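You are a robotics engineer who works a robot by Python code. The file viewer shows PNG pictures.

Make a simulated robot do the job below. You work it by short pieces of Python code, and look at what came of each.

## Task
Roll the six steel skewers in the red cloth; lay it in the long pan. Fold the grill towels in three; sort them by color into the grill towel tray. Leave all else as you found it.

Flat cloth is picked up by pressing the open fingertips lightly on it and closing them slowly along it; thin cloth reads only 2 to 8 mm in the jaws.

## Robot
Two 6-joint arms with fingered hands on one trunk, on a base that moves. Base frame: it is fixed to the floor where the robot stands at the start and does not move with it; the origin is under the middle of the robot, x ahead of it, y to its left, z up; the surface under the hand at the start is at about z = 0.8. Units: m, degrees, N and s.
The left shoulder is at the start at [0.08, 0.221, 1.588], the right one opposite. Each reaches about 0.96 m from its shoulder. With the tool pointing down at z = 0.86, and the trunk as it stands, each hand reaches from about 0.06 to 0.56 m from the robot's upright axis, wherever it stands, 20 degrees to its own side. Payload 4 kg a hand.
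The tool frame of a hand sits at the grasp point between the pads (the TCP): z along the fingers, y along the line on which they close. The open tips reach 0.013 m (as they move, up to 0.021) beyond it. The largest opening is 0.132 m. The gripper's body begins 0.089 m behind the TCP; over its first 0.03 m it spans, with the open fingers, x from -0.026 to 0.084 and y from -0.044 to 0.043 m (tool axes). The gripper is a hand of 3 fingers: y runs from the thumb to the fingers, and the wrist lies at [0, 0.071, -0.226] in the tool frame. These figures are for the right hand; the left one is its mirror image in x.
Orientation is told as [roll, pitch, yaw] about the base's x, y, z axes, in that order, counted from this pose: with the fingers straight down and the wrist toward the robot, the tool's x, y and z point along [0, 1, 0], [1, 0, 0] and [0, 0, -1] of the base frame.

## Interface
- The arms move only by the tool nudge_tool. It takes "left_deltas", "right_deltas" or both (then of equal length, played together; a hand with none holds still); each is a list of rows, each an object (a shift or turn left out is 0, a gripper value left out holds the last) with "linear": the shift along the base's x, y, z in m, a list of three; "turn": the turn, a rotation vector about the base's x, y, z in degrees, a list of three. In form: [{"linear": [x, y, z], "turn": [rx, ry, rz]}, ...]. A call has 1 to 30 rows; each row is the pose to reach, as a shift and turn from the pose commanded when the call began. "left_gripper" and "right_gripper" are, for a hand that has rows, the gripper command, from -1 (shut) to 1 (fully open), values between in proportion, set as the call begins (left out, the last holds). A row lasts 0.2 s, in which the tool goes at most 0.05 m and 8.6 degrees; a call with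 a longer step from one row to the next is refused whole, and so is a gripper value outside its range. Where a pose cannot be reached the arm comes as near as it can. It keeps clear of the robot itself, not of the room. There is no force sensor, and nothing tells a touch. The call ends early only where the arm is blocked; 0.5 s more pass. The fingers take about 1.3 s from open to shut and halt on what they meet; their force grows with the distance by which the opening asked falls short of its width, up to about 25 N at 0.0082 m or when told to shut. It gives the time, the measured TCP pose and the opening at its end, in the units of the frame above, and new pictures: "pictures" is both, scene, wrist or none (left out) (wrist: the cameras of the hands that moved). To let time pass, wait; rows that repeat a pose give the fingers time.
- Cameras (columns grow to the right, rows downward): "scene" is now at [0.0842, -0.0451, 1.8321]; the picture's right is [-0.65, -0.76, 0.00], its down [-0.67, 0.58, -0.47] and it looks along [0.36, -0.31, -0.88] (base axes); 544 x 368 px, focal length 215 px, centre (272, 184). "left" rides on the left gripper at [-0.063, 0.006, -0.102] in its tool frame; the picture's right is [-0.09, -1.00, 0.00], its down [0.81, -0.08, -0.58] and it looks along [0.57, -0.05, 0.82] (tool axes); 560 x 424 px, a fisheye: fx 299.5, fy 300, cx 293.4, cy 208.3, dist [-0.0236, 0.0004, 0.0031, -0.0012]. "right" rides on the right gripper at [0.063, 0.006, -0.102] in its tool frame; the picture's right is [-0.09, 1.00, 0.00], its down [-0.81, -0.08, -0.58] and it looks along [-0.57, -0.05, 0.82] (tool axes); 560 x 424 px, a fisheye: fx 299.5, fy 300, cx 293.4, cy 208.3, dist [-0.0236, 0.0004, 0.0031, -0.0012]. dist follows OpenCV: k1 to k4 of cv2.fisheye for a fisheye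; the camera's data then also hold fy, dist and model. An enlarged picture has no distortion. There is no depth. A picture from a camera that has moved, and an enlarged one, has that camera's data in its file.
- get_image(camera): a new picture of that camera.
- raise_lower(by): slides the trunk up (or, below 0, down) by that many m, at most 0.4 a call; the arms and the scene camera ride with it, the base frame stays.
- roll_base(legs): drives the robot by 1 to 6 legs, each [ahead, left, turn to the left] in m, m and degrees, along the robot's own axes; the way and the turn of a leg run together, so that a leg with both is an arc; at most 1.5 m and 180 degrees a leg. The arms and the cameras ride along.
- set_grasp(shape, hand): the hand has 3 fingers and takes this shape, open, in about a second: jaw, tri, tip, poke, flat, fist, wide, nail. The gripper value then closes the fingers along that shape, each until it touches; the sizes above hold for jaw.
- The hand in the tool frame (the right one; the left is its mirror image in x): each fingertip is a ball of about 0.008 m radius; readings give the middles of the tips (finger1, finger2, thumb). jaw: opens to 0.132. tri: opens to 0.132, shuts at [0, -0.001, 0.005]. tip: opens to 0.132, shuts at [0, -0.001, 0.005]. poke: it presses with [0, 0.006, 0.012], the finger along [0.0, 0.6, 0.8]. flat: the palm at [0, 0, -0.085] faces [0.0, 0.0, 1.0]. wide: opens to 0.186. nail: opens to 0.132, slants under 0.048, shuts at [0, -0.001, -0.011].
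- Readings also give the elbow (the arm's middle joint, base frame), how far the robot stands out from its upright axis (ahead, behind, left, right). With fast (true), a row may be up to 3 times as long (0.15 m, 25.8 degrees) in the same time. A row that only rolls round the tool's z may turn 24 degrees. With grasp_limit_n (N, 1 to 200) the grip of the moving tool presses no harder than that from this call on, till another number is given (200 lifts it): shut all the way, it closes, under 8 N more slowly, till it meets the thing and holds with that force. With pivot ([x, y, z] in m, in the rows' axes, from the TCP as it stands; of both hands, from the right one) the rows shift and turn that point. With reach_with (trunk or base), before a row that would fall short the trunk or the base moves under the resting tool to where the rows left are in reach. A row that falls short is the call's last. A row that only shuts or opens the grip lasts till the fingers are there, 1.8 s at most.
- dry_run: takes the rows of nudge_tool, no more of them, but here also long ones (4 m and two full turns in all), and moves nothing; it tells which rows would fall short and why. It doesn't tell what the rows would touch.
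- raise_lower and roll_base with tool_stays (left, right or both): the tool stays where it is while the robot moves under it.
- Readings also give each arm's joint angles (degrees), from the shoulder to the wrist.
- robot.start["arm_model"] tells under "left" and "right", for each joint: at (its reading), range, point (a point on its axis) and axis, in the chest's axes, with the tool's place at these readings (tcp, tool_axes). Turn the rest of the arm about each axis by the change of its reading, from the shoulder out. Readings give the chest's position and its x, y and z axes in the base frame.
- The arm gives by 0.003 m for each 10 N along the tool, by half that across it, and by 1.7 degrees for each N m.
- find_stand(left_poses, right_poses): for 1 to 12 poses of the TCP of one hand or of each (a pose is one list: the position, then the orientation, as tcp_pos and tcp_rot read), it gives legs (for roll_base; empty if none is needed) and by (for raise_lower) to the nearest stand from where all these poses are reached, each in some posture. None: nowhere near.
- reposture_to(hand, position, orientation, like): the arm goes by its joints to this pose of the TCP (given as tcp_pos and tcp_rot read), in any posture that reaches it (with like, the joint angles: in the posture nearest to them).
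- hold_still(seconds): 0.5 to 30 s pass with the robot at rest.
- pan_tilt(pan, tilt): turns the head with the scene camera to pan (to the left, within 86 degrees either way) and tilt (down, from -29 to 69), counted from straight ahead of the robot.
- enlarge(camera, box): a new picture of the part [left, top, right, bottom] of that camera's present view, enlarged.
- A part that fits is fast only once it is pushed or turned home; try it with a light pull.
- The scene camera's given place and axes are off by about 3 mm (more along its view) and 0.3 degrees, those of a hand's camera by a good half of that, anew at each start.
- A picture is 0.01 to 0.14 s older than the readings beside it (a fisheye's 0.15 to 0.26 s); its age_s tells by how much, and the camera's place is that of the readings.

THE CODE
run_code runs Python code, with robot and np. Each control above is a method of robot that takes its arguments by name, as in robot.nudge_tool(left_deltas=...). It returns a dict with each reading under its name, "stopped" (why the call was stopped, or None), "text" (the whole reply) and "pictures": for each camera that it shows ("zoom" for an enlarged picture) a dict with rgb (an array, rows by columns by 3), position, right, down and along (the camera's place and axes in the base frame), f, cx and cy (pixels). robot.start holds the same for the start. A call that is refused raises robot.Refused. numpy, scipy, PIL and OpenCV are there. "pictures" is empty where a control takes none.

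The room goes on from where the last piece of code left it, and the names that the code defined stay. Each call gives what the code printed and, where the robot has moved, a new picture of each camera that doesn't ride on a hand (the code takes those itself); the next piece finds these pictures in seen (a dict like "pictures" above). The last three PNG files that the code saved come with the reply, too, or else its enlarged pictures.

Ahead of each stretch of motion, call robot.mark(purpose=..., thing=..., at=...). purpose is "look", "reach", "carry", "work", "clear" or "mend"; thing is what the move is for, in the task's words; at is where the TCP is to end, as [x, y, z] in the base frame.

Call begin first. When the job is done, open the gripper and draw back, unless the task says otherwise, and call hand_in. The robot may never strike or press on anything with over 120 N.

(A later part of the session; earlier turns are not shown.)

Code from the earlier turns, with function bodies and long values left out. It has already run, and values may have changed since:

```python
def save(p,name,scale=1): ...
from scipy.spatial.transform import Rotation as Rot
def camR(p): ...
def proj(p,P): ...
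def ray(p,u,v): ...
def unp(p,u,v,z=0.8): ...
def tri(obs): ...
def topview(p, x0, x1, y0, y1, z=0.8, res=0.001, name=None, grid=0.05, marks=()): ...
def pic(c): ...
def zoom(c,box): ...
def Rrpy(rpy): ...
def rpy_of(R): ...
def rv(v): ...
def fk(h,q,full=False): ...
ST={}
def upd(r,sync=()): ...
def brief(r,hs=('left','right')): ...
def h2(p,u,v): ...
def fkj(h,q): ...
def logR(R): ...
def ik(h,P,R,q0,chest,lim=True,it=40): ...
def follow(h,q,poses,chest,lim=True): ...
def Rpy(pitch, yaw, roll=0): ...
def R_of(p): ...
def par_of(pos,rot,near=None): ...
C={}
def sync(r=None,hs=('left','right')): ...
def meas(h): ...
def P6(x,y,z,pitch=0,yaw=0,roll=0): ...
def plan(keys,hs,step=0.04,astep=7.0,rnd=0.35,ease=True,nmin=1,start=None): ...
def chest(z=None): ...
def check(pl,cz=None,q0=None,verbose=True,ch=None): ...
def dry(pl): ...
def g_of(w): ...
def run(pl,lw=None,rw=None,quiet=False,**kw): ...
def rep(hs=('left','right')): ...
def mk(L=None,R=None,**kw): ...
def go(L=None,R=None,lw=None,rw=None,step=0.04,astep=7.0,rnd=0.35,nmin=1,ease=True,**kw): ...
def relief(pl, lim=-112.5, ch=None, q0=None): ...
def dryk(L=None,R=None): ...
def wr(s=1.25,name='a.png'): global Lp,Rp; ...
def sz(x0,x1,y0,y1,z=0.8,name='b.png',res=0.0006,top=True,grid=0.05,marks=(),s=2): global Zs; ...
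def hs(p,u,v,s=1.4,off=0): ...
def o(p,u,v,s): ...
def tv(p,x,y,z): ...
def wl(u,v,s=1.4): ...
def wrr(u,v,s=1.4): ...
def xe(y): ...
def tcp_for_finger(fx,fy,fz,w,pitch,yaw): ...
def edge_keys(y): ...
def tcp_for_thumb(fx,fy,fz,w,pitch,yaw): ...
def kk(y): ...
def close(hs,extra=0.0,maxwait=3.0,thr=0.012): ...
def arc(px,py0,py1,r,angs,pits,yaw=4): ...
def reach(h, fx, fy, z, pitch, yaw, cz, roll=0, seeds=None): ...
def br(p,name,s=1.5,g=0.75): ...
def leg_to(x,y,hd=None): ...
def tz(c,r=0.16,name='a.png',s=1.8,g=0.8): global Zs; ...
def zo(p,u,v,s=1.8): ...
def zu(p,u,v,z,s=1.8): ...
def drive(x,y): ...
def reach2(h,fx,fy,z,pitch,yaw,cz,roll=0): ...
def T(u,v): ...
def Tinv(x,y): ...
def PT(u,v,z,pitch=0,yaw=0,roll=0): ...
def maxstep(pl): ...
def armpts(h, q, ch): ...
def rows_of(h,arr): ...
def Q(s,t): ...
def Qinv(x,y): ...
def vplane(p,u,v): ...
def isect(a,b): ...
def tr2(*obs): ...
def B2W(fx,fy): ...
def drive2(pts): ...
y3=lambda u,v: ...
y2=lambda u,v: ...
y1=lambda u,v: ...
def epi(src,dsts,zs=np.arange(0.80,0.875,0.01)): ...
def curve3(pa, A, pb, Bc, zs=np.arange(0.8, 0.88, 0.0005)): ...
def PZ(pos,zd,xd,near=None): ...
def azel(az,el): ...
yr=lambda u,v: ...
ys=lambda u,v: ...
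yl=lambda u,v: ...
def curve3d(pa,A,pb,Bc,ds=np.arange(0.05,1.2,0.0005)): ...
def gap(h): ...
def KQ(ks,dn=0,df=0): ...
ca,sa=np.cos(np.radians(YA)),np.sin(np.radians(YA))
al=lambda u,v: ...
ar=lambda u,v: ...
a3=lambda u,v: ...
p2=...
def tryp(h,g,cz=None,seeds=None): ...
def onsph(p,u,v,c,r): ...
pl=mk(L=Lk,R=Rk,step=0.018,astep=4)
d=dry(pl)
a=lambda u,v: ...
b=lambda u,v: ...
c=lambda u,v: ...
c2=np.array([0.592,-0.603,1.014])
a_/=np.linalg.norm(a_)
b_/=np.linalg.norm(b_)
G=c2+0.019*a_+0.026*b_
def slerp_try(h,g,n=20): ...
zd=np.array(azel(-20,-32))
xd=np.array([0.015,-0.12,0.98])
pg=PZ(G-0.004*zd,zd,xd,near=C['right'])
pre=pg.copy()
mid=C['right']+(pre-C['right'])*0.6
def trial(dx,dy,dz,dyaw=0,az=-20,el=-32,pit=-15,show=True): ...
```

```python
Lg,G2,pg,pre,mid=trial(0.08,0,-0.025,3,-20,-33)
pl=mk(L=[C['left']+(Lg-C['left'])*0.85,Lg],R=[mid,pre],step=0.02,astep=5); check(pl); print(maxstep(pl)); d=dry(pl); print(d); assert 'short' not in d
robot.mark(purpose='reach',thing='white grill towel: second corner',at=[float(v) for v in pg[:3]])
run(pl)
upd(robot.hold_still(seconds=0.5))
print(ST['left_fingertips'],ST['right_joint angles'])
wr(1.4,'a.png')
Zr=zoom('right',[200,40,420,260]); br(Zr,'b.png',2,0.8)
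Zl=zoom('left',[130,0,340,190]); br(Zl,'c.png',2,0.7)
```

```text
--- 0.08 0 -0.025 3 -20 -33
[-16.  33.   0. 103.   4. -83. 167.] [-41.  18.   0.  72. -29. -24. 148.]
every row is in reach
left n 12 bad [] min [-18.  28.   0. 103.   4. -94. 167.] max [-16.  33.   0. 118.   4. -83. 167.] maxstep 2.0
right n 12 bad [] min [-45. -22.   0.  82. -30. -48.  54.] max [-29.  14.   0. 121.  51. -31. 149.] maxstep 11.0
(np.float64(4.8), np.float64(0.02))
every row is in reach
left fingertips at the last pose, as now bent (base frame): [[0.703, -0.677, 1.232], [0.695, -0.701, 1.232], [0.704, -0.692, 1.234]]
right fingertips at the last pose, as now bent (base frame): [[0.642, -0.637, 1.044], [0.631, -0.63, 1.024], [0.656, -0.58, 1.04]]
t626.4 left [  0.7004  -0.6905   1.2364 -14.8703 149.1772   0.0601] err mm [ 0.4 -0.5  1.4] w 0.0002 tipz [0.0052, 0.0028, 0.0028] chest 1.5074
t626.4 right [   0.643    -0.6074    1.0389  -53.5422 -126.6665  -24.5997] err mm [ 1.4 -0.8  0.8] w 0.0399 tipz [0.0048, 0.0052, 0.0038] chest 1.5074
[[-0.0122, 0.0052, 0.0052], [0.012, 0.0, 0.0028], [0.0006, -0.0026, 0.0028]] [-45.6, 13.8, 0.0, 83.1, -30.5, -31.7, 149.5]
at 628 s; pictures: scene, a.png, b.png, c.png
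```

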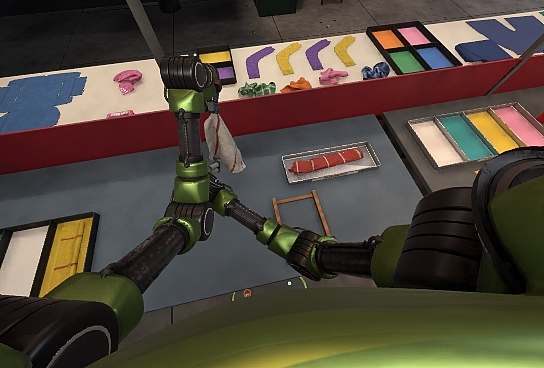

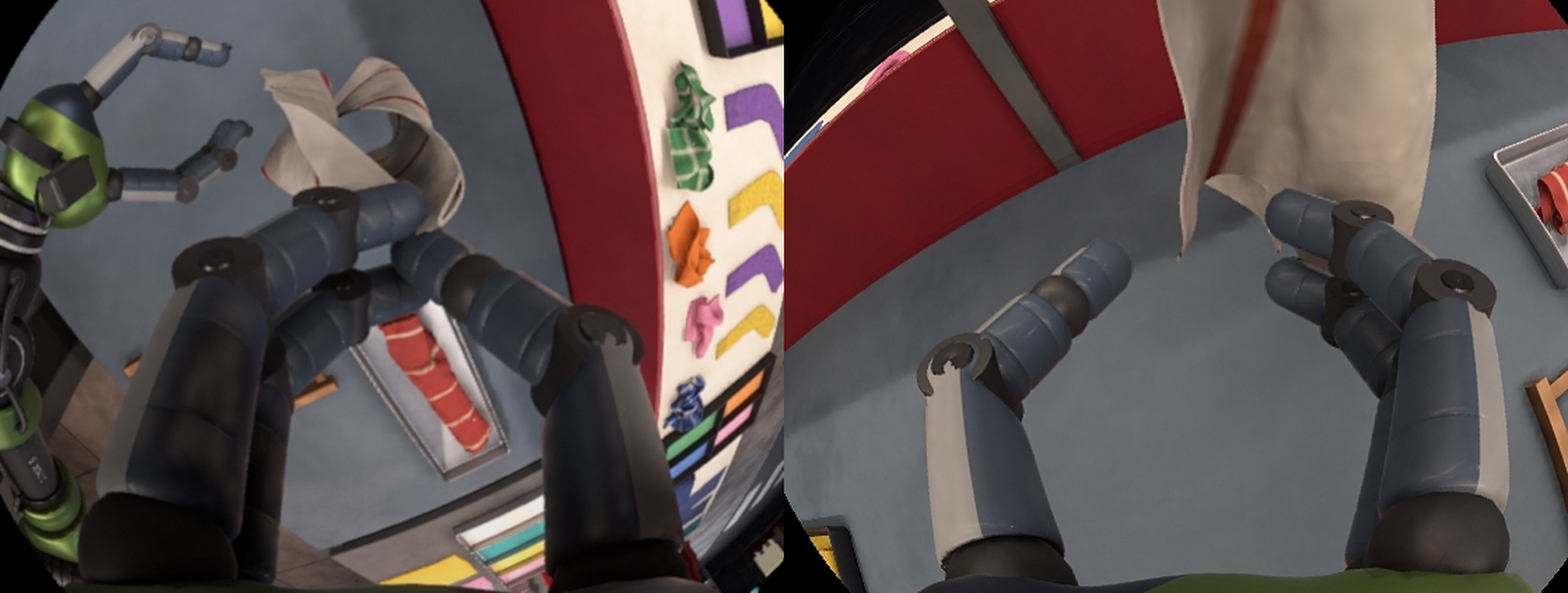

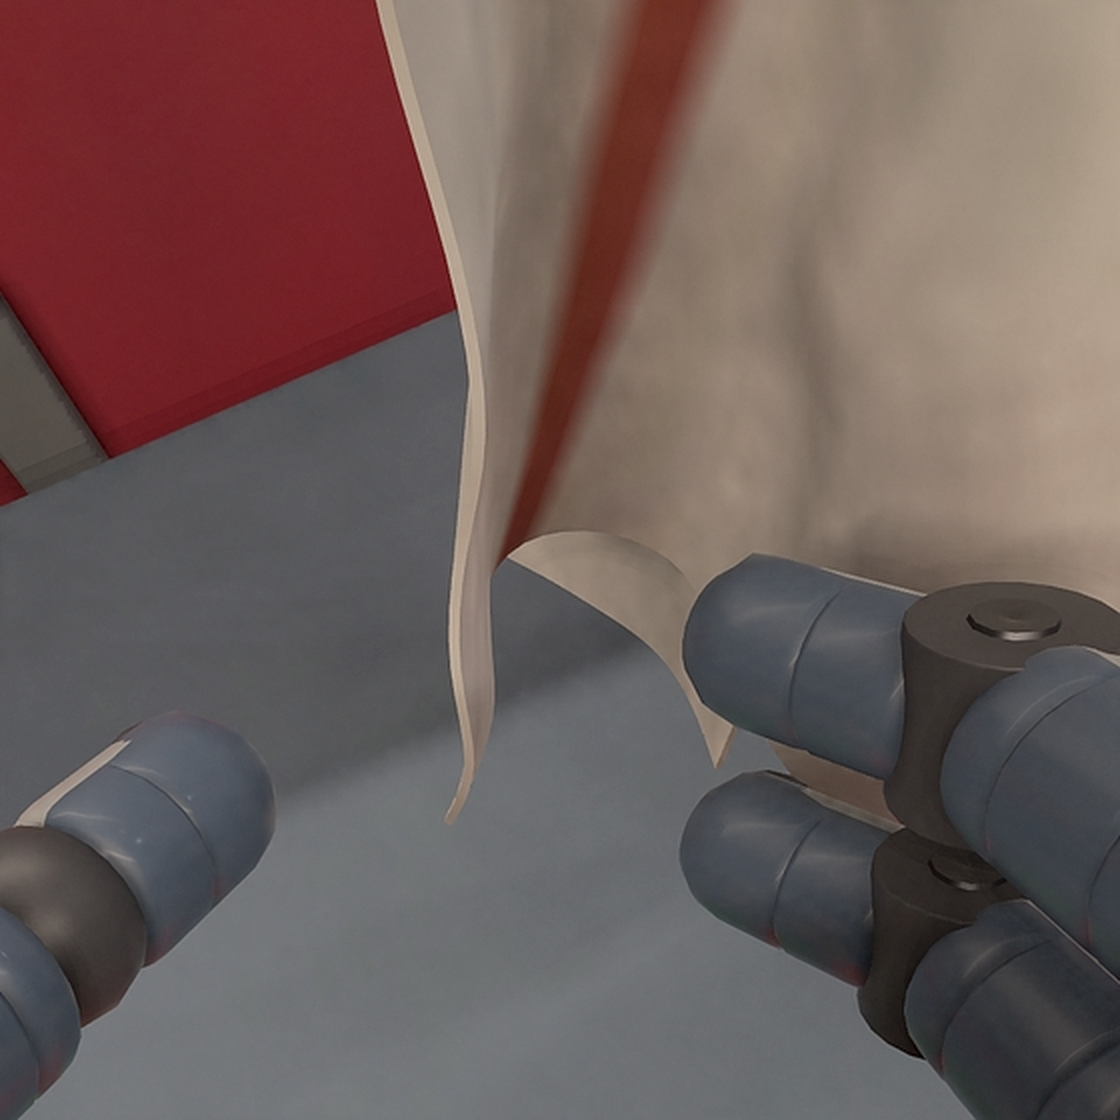

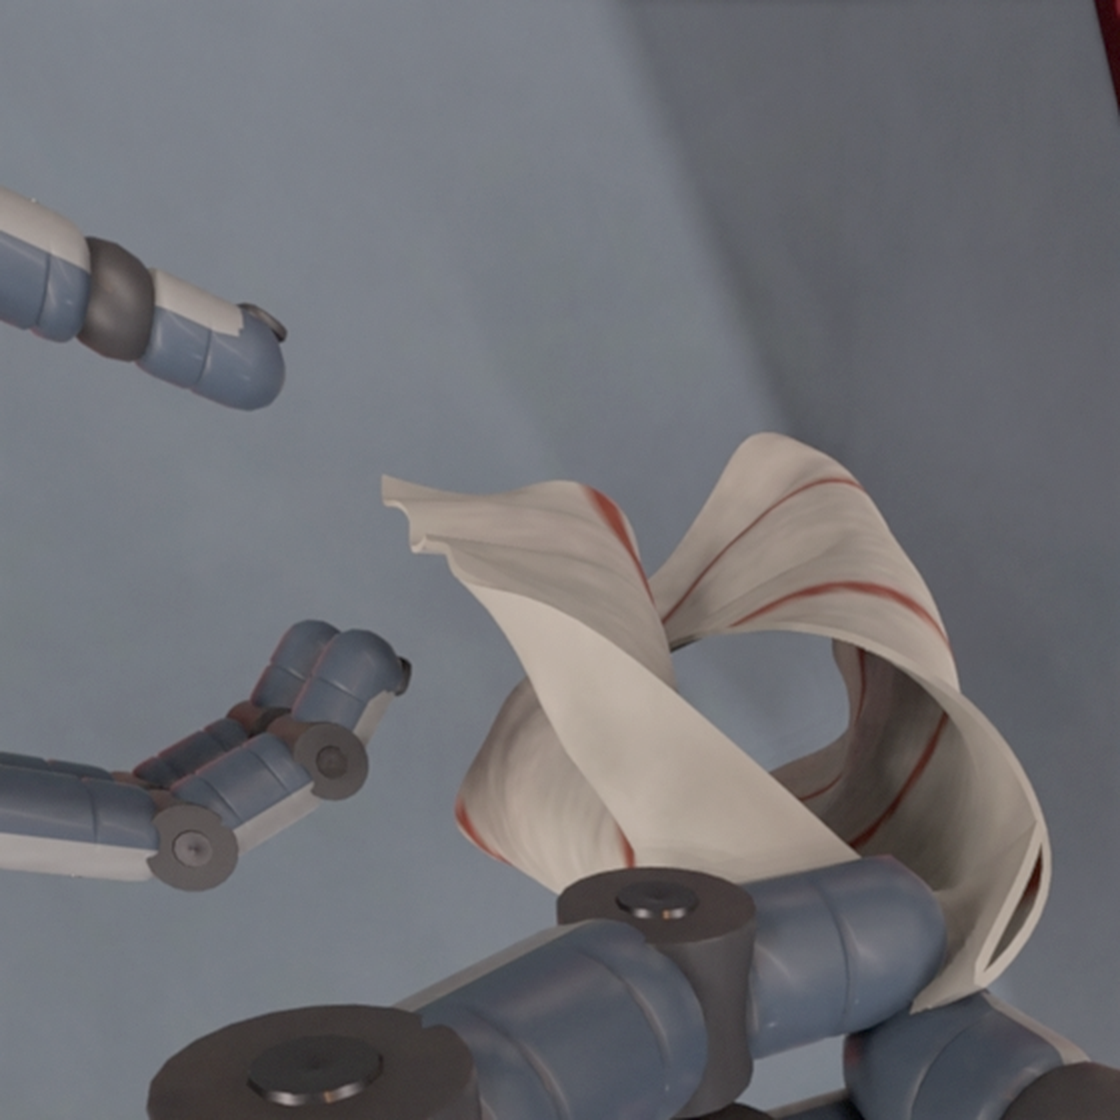

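```python
b=lambda u,v: zo(Zr,u,v,2); c=lambda u,v: zo(Zl,u,v,2)
X,e=tri([b(449,824),c(383,475)]); print(X,e)
m=meas('right'); Rm=R_of(m); tool=lambda X:(Rm.T@(np.array(X)-m[:3])).round(4)
print('corner tool',tool(X))
X2,e=tri([b(505,558),c(598,490)]); print(X2,e,tool(X2))
print('fingertip check',tool(tri([b(205,790),c(245,370)])[0]),tool(tri([b(755,635),c(360,675)])[0]),ST['right_fingertips'])
E=curve3d(b,[(449,824),(468,770),(456,690),(458,600),(468,500),(476,400),(458,280),(425,140)],c,[(383,475),(381,500),(398,503),(409,513),(411,545),(418,553),(446,553),(452,572),(480,600),(520,655)])
for x in E: print(tool(x))
print('G2',tool(G2))
```

```text
[ 0.6643 -0.602   0.9958] [7.012580889418991, 4.721796931307066]
corner tool [-0.0273 -0.008   0.039 ]
[ 0.7084 -0.6273  0.983 ] [8.52693259656506, 5.960527929793769] [-0.0099  0.0014  0.0876]
fingertip check [ 0.001  -0.0296  0.0037] [0.0149 0.0245 0.0002] [[0.0115, 0.0287, 0.0048], [-0.0121, 0.0274, 0.0052], [-0.0003, -0.0283, 0.0038]]
(449, 824) [ 0.6621 -0.6038  0.9996] 0.2
(468, 770) [ 0.6655 -0.609   1.0042] 0.2
(456, 690) [ 0.6672 -0.6113  1.0203] 0.2
(458, 600) [ 0.6672 -0.6149  1.0362] 0.2
(468, 500) [ 0.6673 -0.6188  1.0499] 0.3
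(476, 400) [ 0.6728 -0.6231  1.0554] 0.3
(458, 280) [ 0.6738 -0.6243  1.0681] 0.2
(425, 140) [ 0.675  -0.6245  1.0804] 0.5
[-0.0247 -0.0059  0.0356]
[-0.0178 -0.0028  0.0371]
[-0.003  -0.0029  0.0303]
[ 0.0113 -0.0012  0.0226]
[0.0239 0.001  0.0162]
[0.0323 0.0025 0.0187]
[0.0436 0.0019 0.013 ]
[0.0545 0.0005 0.0073]
G2 [-0.0018  0.      0.0529]
at 628 s; pictures: none, as the robot has not moved
```

```python
pg=C['right'].copy(); pg[:3]+=Rm@np.array([0.002,-0.002,0.047])
pl=mk(R=[pg],step=0.018); check(pl); d=dry(pl); assert 'short' not in d, d
robot.mark(purpose='reach',thing='white grill towel: second corner',at=[float(v) for v in pg[:3]])
run(pl); close(['right'])
wr(1.4,'a.png')
Zr=zoom('right',[200,60,420,280]); br(Zr,'b.png',1.6,0.8)
```

```text
right n 4 bad [] min [-45.  14.   0.  73. -29. -30. 148.] max [-41.  18.   0.  81. -28. -24. 149.] maxstep 3.0
t629.7 right [   0.6818   -0.616     1.0147  -53.5445 -126.2796  -24.2532] err mm [0.8 0.8 0.2] w 0.0399 tipz [0.0048, 0.0052, 0.0038] chest 1.5074
right t631.8 w 0.0 finger-thumb gaps mm [16.4 15.7] thumb [ 0.0003 -0.0103  0.0047]
at 633 s; pictures: scene, a.png, b.png
```

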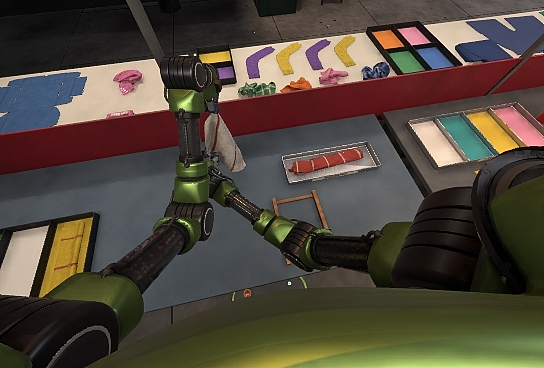

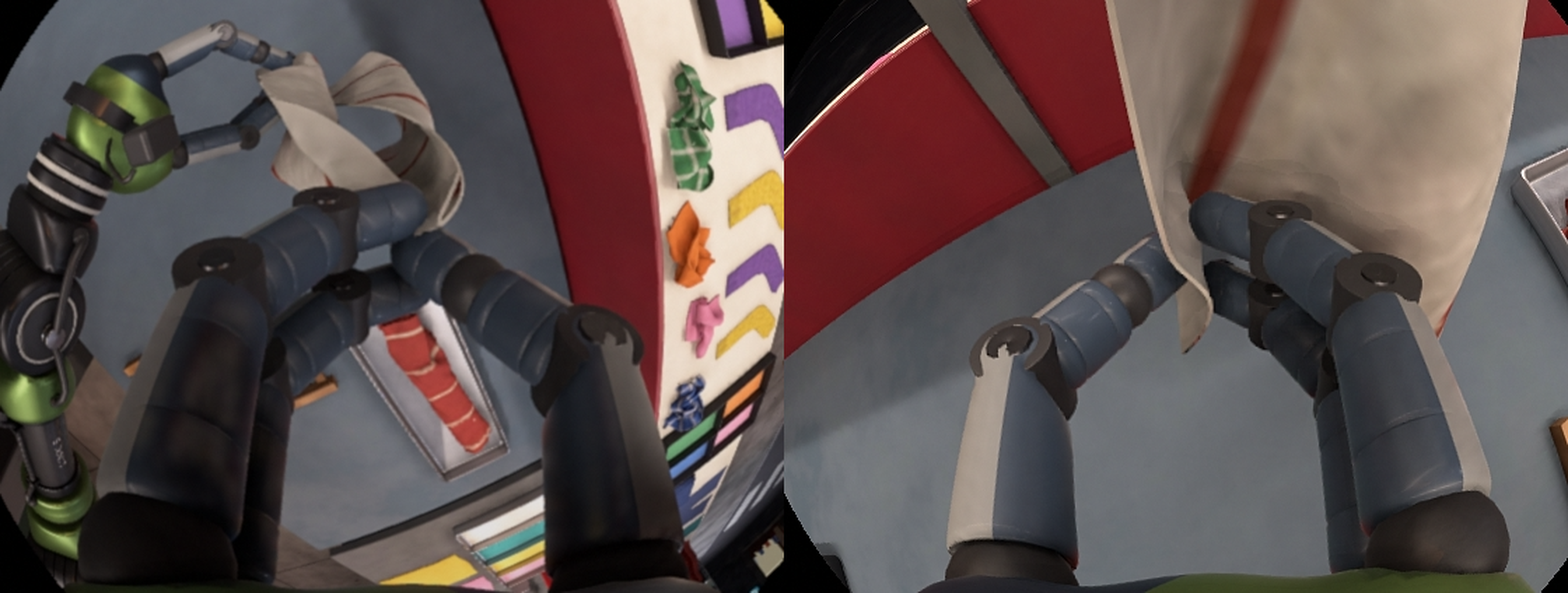

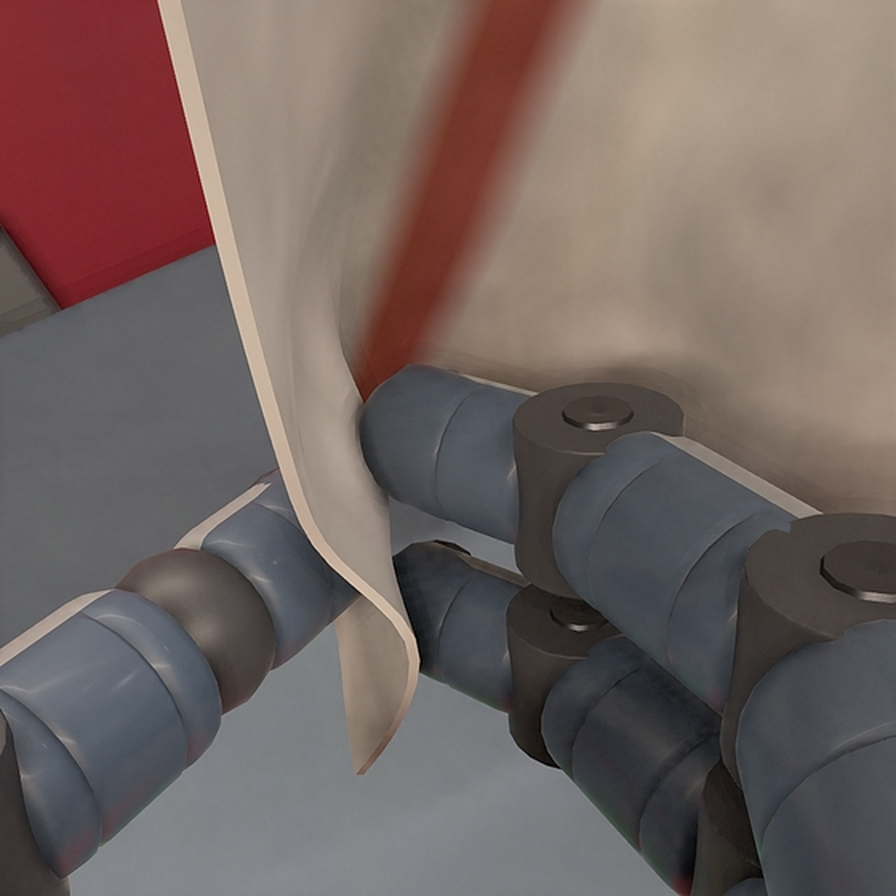

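```python
upd(robot.hold_still(seconds=0.5)); print(ST['right_fingertips'],ST['left_fingertips'])
Lk=[P6(0.725,-0.655,1.24,-17,150),P6(0.69,-0.565,1.24,-17,155),P6(0.62,-0.50,1.22,-15,160),P6(0.585,-0.475,1.20,-12,165)]
Rk=[P6(0.63,-0.635,1.04,-53,-100,-8),P6(0.57,-0.665,1.09,-50,-62,8),P6(0.565,-0.69,1.15,-52,-28,5),P6(0.572,-0.695,1.20,-58,-10,0)]
pl=mk(L=Lk,R=Rk,step=0.025,astep=7); check(pl); print(maxstep(pl)); print(dry(pl))
print(np.linalg.norm(pl['left'][:,:3]-pl['right'][:,:3],axis=1).round(3))
```

```text
[[0.0114, 0.0054, 0.006], [-0.0122, 0.005, 0.0055], [0.0005, -0.0085, 0.0045]] [[-0.0122, 0.0052, 0.0052], [0.012, 0.0, 0.0028], [0.0006, -0.0026, 0.0028]]
left n 16 bad [] min [-15.  14.   0. 103.   5. -93. 163.] max [  9.  34.   0. 130.  14. -82. 166.] maxstep 3.0
right n 16 bad [(14, np.float64(0.0062)), (15, np.float64(0.0131))] min [ -41.    3.    0.   79.  -16. -115.   37.] max [-32.  16.   0. 121.  23. -28. 134.] maxstep 17.0
(np.float64(6.9), np.float64(0.025))
right hand would fall short: row 15, 16 (row 15: joint 5 at its end (1 is at the shoulder); short by 0.005 m and 2.0 degrees; the last pose is in reach with the trunk moved by 0.05 m; with reach_with the robot looks for a place from which the rows are in reach)
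left fingertips at the last pose, as now bent (base frame): [[0.585, -0.462, 1.196], [0.583, -0.487, 1.198], [0.589, -0.476, 1.199]]
right fingertips at the last pose, as now bent (base frame): [[0.582, -0.684, 1.205], [0.579, -0.707, 1.2], [0.572, -0.693, 1.191]]
[0.227 0.222 0.218 0.212 0.209 0.21  0.209 0.206 0.203 0.202 0.204 0.207 0.209 0.212 0.217 0.22 ]
at 636 s; pictures: scene
```

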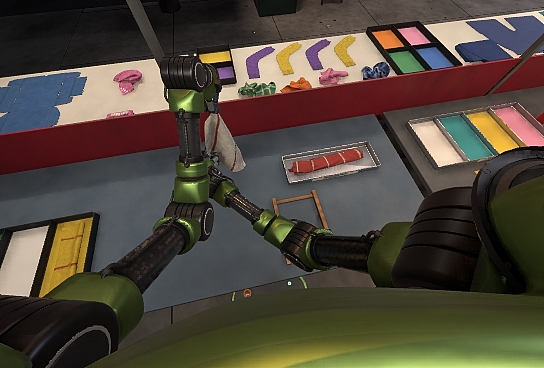

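```python
Lk=[P6(0.735,-0.655,1.24,-17,150),P6(0.725,-0.565,1.24,-17,156),P6(0.70,-0.50,1.22,-15,162),P6(0.675,-0.475,1.195,-12,166)]
Rk=[P6(0.635,-0.635,1.04,-53,-100,-8),P6(0.60,-0.667,1.087,-50,-62,8),P6(0.635,-0.692,1.145,-52,-28,5),P6(0.662,-0.695,1.195,-58,-8,0)]
pl=mk(L=Lk,R=Rk,step=0.022,astep=6); check(pl); print(maxstep(pl)); d=dry(pl); print(d); assert 'short' not in d
print(np.linalg.norm(pl['left'][:,:3]-pl['right'][:,:3],axis=1).round(3))
robot.mark(purpose='work',thing='white grill towel: spread it between both hands',at=[0.662,-0.695,1.195])
run(pl); upd(robot.hold_still(seconds=0.5))
print(ST['right_fingertips'],ST['left_fingertips'])
wr(1.4,'a.png')
S=pic('scene'); uv=proj(S,[[0.67,-0.585,1.05]])[0]; Zs=zoom('scene',[uv[0]-65,uv[1]-48,uv[0]+65,uv[1]+42]); br(Zs,'b.png',2,0.8)
```

```text
left n 19 bad [] min [-15.  24.   0. 101.   5. -86. 163.] max [  8.  35.   0. 112.  12. -81. 166.] maxstep 2.0
right n 19 bad [] min [ -41.    6.    0.   78.  -17. -111.   31.] max [-28.  25.   0. 109.  25. -27. 136.] maxstep 16.0
(np.float64(5.8), np.float64(0.02))
every row is in reach
left fingertips at the last pose, as now bent (base frame): [[0.674, -0.463, 1.191], [0.673, -0.487, 1.193], [0.679, -0.476, 1.194]]
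right fingertips at the last pose, as now bent (base frame): [[0.672, -0.683, 1.199], [0.67, -0.707, 1.196], [0.662, -0.693, 1.186]]
[0.228 0.223 0.221 0.218 0.214 0.213 0.215 0.215 0.214 0.211 0.209 0.209 0.21  0.212 0.213 0.213 0.214 0.218 0.22 ]
t642.6 left [  0.6752  -0.4755   1.1954 -11.8793 166.1137   0.1111] err mm [ 0.2 -0.5  0.4] w 0.0002 tipz [0.0052, 0.0028, 0.0028] chest 1.507
t642.6 right [  0.6633  -0.6934   1.1976 -57.7531  -8.1146  -0.1762] err mm [1.3 1.6 2.6] w 0.0000 tipz [0.0045, 0.0055, 0.0046] chest 1.507
[[0.0119, 0.0022, 0.0045], [-0.0122, 0.005, 0.0055], [-0.0001, -0.0053, 0.0046]] [[-0.0122, 0.0052, 0.0052], [0.012, 0.0, 0.0028], [0.0006, -0.0026, 0.0028]]
at 644 s; pictures: scene, a.png, b.png
```

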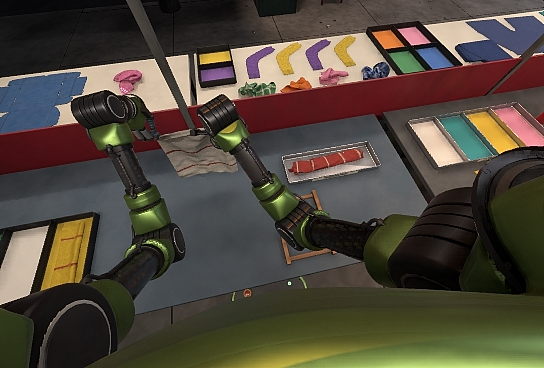

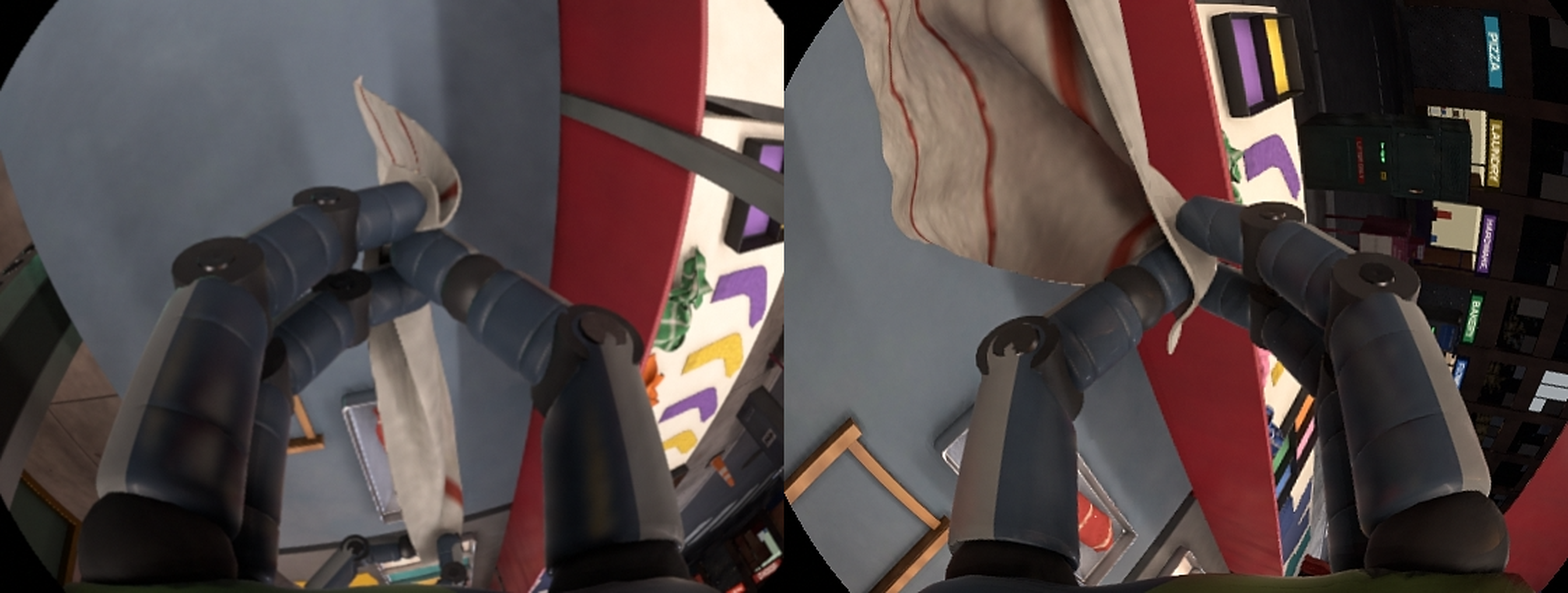

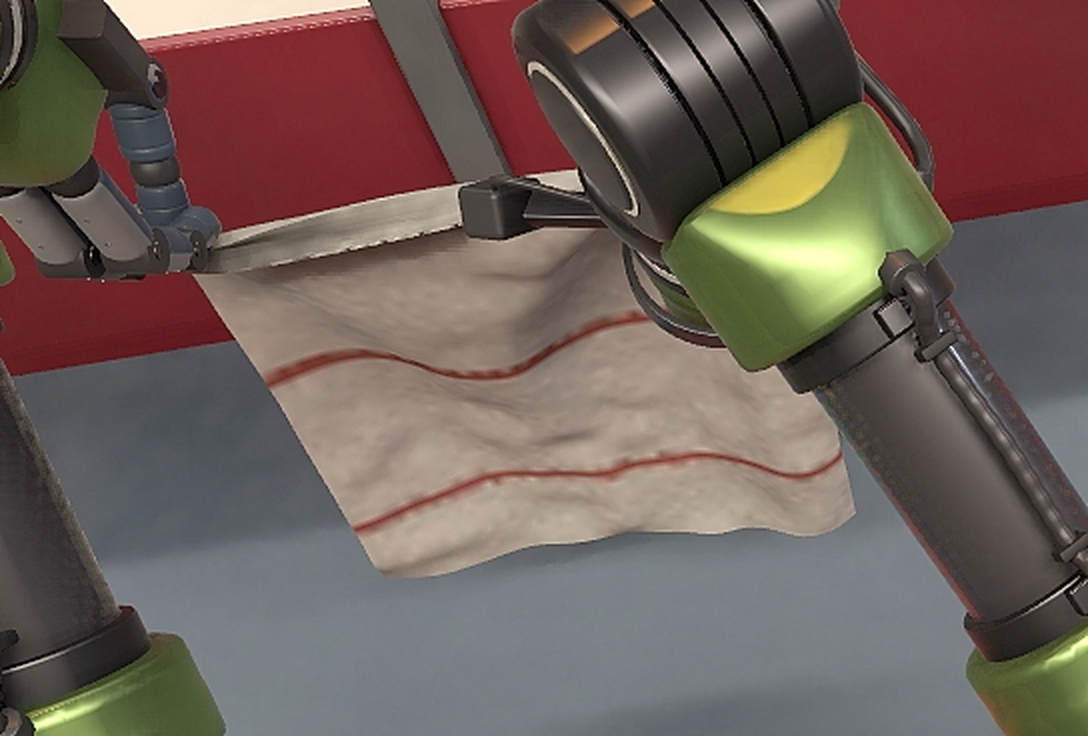

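```python
a=lambda u,v: zo(Zs,u,v,2)
print('c4',tr2(a(385,575),wl(361,76)))
print('c3',tr2(a(856,512),wrr(932,247)))
print(zu(Zs,385,575,0.87,2),zu(Zs,856,512,0.87,2))
Zr=zoom('right',[30,0,290,230]); br(Zr,'a.png',1.6,0.8)
Zl=zoom('left',[220,40,360,200]); br(Zl,'c.png',1.4,0.7)
print(ca,sa)
```

```text
c4 (array([ 0.698, -0.447,  0.889]), array([3.9, 3.1]))
c3 (array([ 0.681, -0.72 ,  0.883]), array([5.8, 4.9]))
[ 0.7138 -0.444   0.87  ] [ 0.6843 -0.7144  0.87  ]
0.9983418166140283 -0.05756402695956728
at 644 s; pictures: a.png, c.png
```

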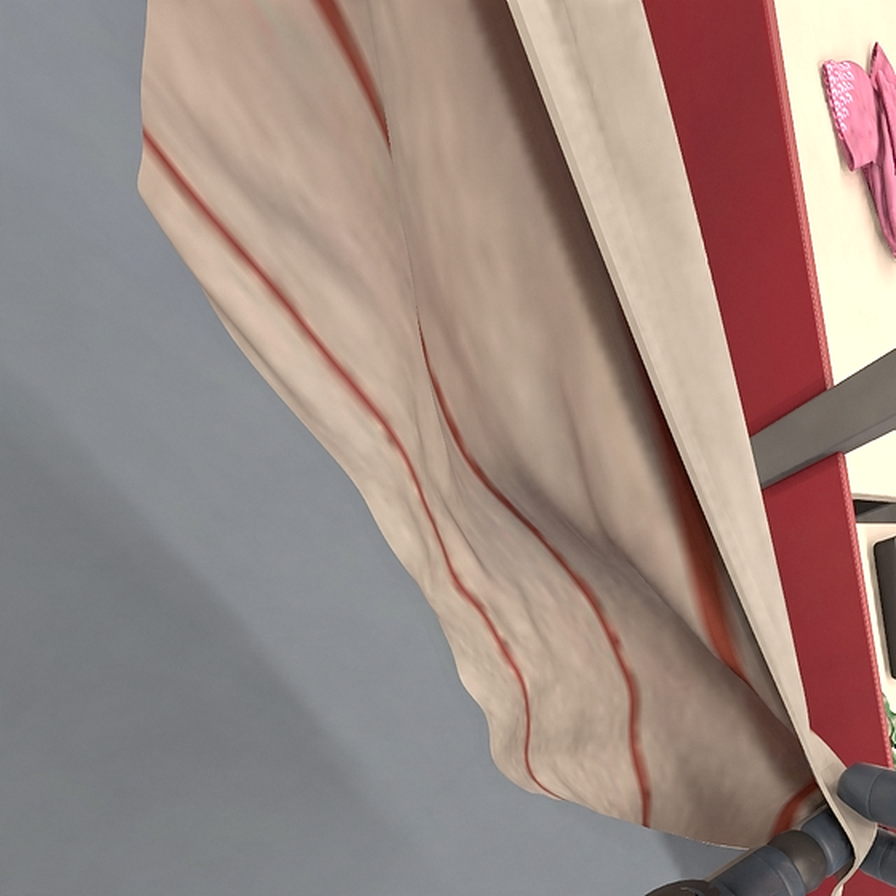

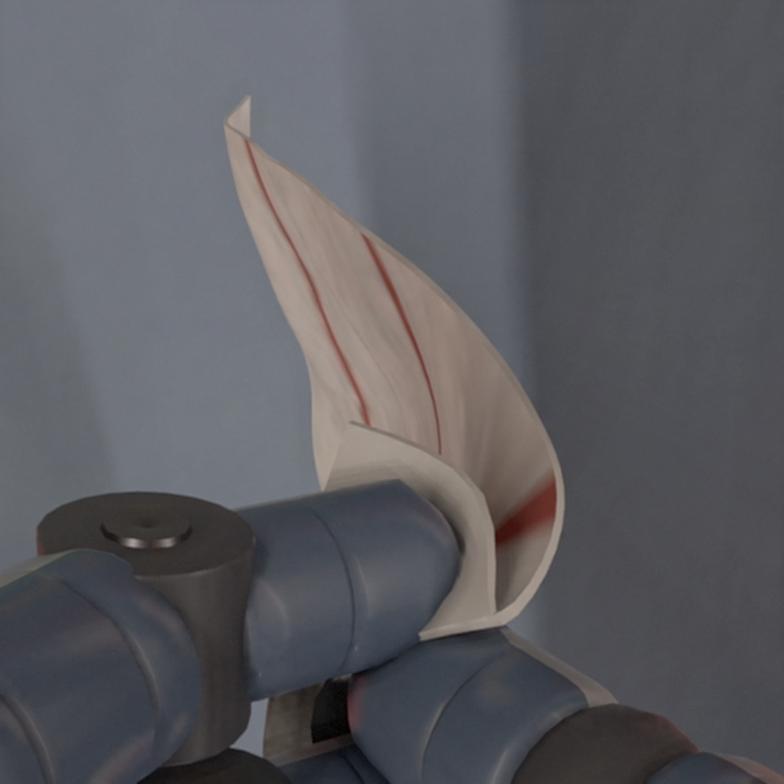

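```python
print(ST['stands out'],ST['robot x, y, heading'],ST['chest position'])
def ikw(h,p,ch,seeds):
    best=None
    for s in seeds:
        q,e=ik(h,p[:3],R_of(p),s,ch,it=80)
        if best is None or e<best[1]-1e-4: best=(q,e)
    return best
def sd(h,yaw):
    sg=1 if h=='right' else -1; q7=-yaw*sg+15
    return [[-15,10,0,70,0,-70,q7],[-15,30,0,40,0,-60,q7],[-40,-10,0,100,0,-70,q7+25]]
for cz in (1.507,1.45,1.41):
    ch=chest(cz)
    for fy in (0.03,0.06,0.10):
        for z in (0.813,1.03):
            pn=P6(*B2W(0.275,fy),z,0,86.5); pf=P6(*B2W(0.59,fy),z,0,-93.5)
            a1=ikw('left',pn,ch,sd('left',86.5)); a2=ikw('right',pf,ch,sd('right',-93.5))
            pn=P6(*B2W(0.275,fy),z,0,-93.5); pf=P6(*B2W(0.59,fy),z,0,86.5)
            a3=ikw('right',pn,ch,sd('right',-93.5)); a4=ikw('left',pf,ch,sd('left',86.5))
            print(cz,fy,z,'nearL',a1[0].round(),round(a1[1],3),'farR',a2[0].round(),round(a2[1],3),'| nearR',a3[0].round(),round(a3[1],3),'farL',a4[0].round(),round(a4[1],3))
```

```text
[0.687, 0.29, 0.36, 0.318] [0.0179, -0.71, -3.4] [0.0231, -0.7079, 1.507]
1.507 0.03 0.813 nearL [-32. -20.   0.  99.  39. -62. 108.] 0.0 farR [-19.  39.   0.  22.  47. -56.  83.] 0.0 | nearR [-42. -15.   0.  95.  35. -56. 118.] 0.0 farL [-13.  31.   0.  35.  44. -64.  84.] 0.0
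1.507 0.03 1.03 nearL [-32. -20.   0. 135.  33. -92. 130.] 0.0 farR [-19.  27.   0.  80.  37. -91. 115.] 0.0 | nearR [-42. -14.   0. 131.  29. -88. 138.] 0.0 farL [-13.  25.   0.  84.  39. -96. 112.] 0.0
1.507 0.06 0.813 nearL [-25. -22.   0. 101.  40. -65. 102.] 0.0 farR [-22.  33.   0.  34.  43. -58.  93.] 0.006 | nearR [-46. -12.   0.  93.  33. -54. 123.] 0.0 farL [-10.  30.   0.  39.  43. -67.  83.] 0.0
1.507 0.06 1.03 nearL [-25. -22.   0. 137.  36. -95. 124.] 0.0 farR [-22.  29.   0.  77.  37. -89. 117.] 0.0 | nearR [-46. -11.   0. 128.  27. -86. 142.] 0.0 farL [-10.  24.   0.  85.  40. -98. 110.] 0.0
1.507 0.1 0.813 nearL [-15. -24.   0. 102.  41. -71.  93.] 0.0 farR [-26.  34.   0.  35.  41. -56.  98.] 0.019 | nearR [-51.  -8.   0.  89.  31. -52. 128.] 0.0 farL [ -6.  28.   0.  41.  43. -71.  81.] 0.0
1.507 0.1 1.03 nearL [ -15.  -25.    0.  139.   39. -100.  116.] 0.0 farR [-26.  32.   0.  72.  36. -85. 119.] 0.0 | nearR [-51.  -6.   0. 124.  24. -85. 146.] 0.0 farL [  -6.   23.    0.   86.   41. -101.  107.] 0.0
1.45 0.03 0.813 nearL [-32. -22.   0. 110.  36. -69. 114.] 0.0 farR [-19.  29.   0.  50.  41. -69.  98.] 0.0 | nearR [-42. -17.   0. 106.  32. -64. 124.] 0.0 farL [-13.  26.   0.  56.  40. -75.  94.] 0.0
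1.45 0.03 1.03 nearL [ -32.  -15.    0.  142.   34. -102.  136.] 0.0 farR [-19.  30.   0.  86.  38. -98. 121.] 0.0 | nearR [-42. -10.   0. 138.  29. -98. 144.] 0.0 farL [ -13.   27.    0.   89.   40. -102.  117.] 0.0
1.45 0.06 0.813 nearL [-25. -25.   0. 112.  38. -72. 108.] 0.0 farR [-22.  32.   0.  45.  41. -66.  99.] 0.0 | nearR [-46. -14.   0. 104.  30. -62. 129.] 0.0 farL [-10.  24.   0.  58.  40. -77.  92.] 0.0
1.45 0.06 1.03 nearL [ -25.  -18.    0.  144.   37. -104.  131.] 0.0 farR [-22.  31.   0.  83.  37. -95. 122.] 0.0 | nearR [-46.  -6.   0. 135.  27. -96. 147.] 0.0 farL [ -10.   26.    0.   91.   41. -105.  115.] 0.0
1.45 0.1 0.813 nearL [-15. -27.   0. 113.  39. -78.  99.] 0.0 farR [-26.  36.   0.  37.  42. -61.  99.] 0.0 | nearR [-51.  -9.   0. 100.  28. -60. 134.] 0.0 farL [ -6.  23.   0.  59.  40. -81.  90.] 0.0
1.45 0.1 1.03 nearL [ -15.  -20.    0.  146.   41. -109.  124.] 0.0 farR [-26.  34.   0.  79.  35. -92. 124.] 0.0 | nearR [-51.  -2.   0. 130.  24. -94. 151.] 0.0 farL [  -6.   26.    0.   92.   42. -108.  113.] 0.0
1.41 0.03 0.813 nearL [-32. -23.   0. 117.  35. -74. 118.] 0.0 farR [-19.  27.   0.  60.  39. -75. 103.] 0.0 | nearR [-42. -18.   0. 113.  31. -69. 128.] 0.0 farL [-13.  24.   0.  65.  39. -81. 100.] 0.0
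1.41 0.03 1.03 nearL [ -32.  -10.    0.  147.   35. -109.  142.] 0.0 farR [ -19.   32.    0.   89.   39. -102.  124.] 0.0 | nearR [ -42.   -5.    0.  142.   30. -105.  148.] 0.0 farL [ -13.   30.    0.   93.   41. -107.  121.] 0.0
1.41 0.06 0.813 nearL [-25. -25.   0. 119.  37. -77. 112.] 0.0 farR [-22.  29.   0.  56.  39. -73. 105.] 0.0 | nearR [-46. -14.   0. 111.  29. -68. 132.] 0.0 farL [-10.  23.   0.  67.  40. -83.  97.] 0.0
1.41 0.06 1.03 nearL [ -25.  -13.    0.  147.   39. -111.  137.] 0.01 farR [ -22.   33.    0.   86.   37. -100.  125.] 0.0 | nearR [ -46.   -2.    0.  138.   27. -103.  151.] 0.0 farL [ -10.   29.    0.   94.   42. -109.  119.] 0.0
1.41 0.1 0.813 nearL [-15. -27.   0. 120.  39. -83. 103.] 0.0 farR [-26.  33.   0.  50.  39. -68. 106.] 0.0 | nearR [-51. -10.   0. 107.  26. -66. 137.] 0.0 farL [ -6.  22.   0.  68.  40. -86.  94.] 0.0
1.41 0.1 1.03 nearL [ -15.  -15.    0.  147.   44. -115.  131.] 0.021 farR [-26.  36.   0.  82.  36. -96. 127.] 0.0 | nearR [ -51.    2.    0.  134.   24. -101.  154.] 0.0 farL [  -6.   28.    0.   95.   43. -112.  117.] 0.0
at 644 s; pictures: none, as the robot has not moved
```

```python
vl,vr=-0.508,-0.728
Lk=[PT(0.505,vl+0.005,1.14,-8,158),PT(0.21,vl,0.878,16,158),PT(0.135,vl,0.836,22,158)]
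Rk=[PT(0.505,vr+0.005,1.14,-54,-6),PT(0.21,vr,0.878,-44,-5),PT(0.135,vr,0.832,-40,-5)]
pl=mk(L=Lk,R=Rk,step=0.028,astep=6); check(pl); print(maxstep(pl)); d=dry(pl); print(d)
```

```text
left n 21 bad [] min [  2. -23.   0. 106.  12. -85. 157.] max [  6.  23.   0. 113.  15. -68. 165.] maxstep 3.0
right n 21 bad [] min [ -61.  -22.    0.  102.   -3. -111.   26.] max [-26.  24.   0. 112.   2. -77.  61.] maxstep 4.0
(np.float64(3.1), np.float64(0.028))
every row is in reach
left fingertips at the last pose, as now bent (base frame): [[0.31, -0.503, 0.833], [0.307, -0.527, 0.836], [0.313, -0.517, 0.834]]
right fingertips at the last pose, as now bent (base frame): [[0.305, -0.723, 0.831], [0.307, -0.748, 0.831], [0.299, -0.735, 0.827]]
at 644 s; pictures: scene
```

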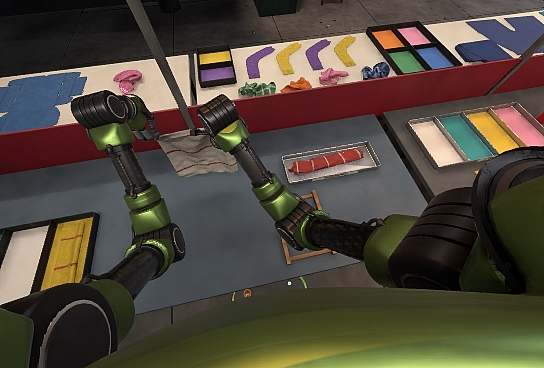

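```python
robot.mark(purpose='work',thing='white grill towel: lay it out flat',at=[float(v) for v in Rk[-1][:3]])
run(pl)
print(ST['right_fingertips'],ST['left_fingertips'])
wr(1.4,'a.png')
sz(0.2,0.7,-0.86,-0.42,z=0.803,name='b.png',res=0.0006)
```

```text
t648.6 left [  0.3103  -0.5155   0.8378  22.18   157.9438  -0.2006] err mm [-1.3  0.3  1.8] w 0.0002 tipz [0.0052, 0.0031, 0.0028] chest 1.5076
t648.6 right [  0.2992  -0.7357   0.835  -40.0922  -5.4044  -0.1804] err mm [0.2 0.1 3. ] w 0.0000 tipz [0.0049, 0.0055, 0.0025] chest 1.5076
[[0.0117, 0.0028, 0.0049], [-0.0122, 0.005, 0.0055], [0.0, -0.0056, 0.0025]] [[-0.0122, 0.0052, 0.0052], [0.0129, -0.0017, 0.0031], [0.0006, -0.0026, 0.0028]]
at 650 s; pictures: scene, a.png, b.png
```

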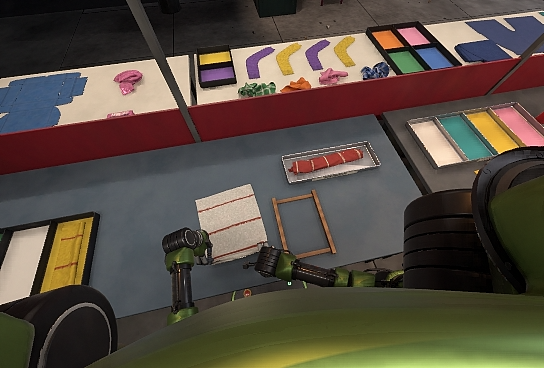

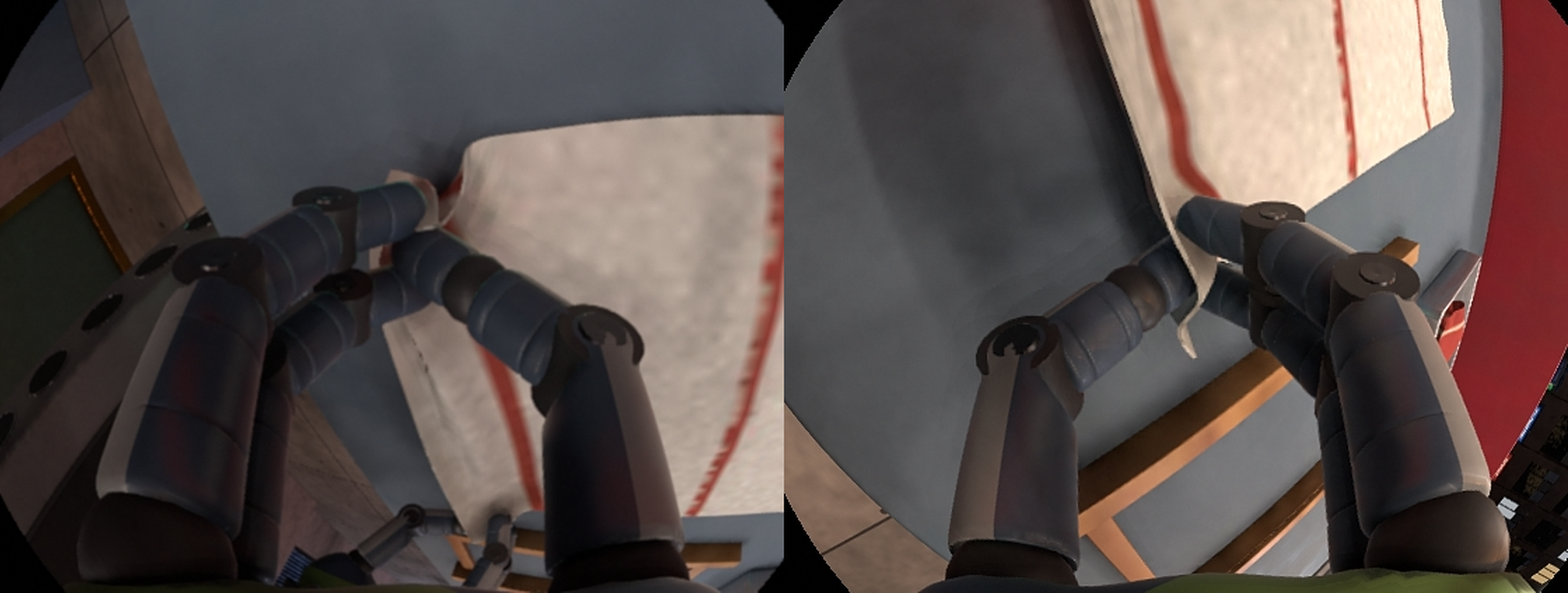

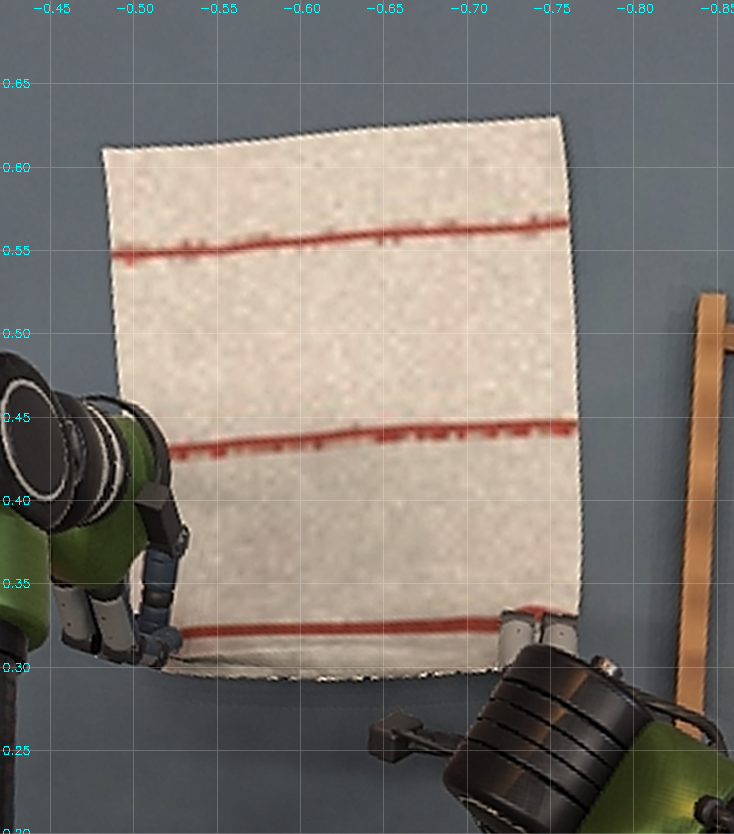

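```python
Zl=zoom('left',[230,70,390,270]); br(Zl,'c.png',1.6,0.7)
S=pic('scene'); uv=proj(S,[[0.30,-0.55,0.82]])[0]; Zs=zoom('scene',[uv[0]-28,uv[1]-20,uv[0]+28,uv[1]+20]); br(Zs,'b.png',1.8,0.8)
```

```text
at 653 s; pictures: c.png, b.png
```

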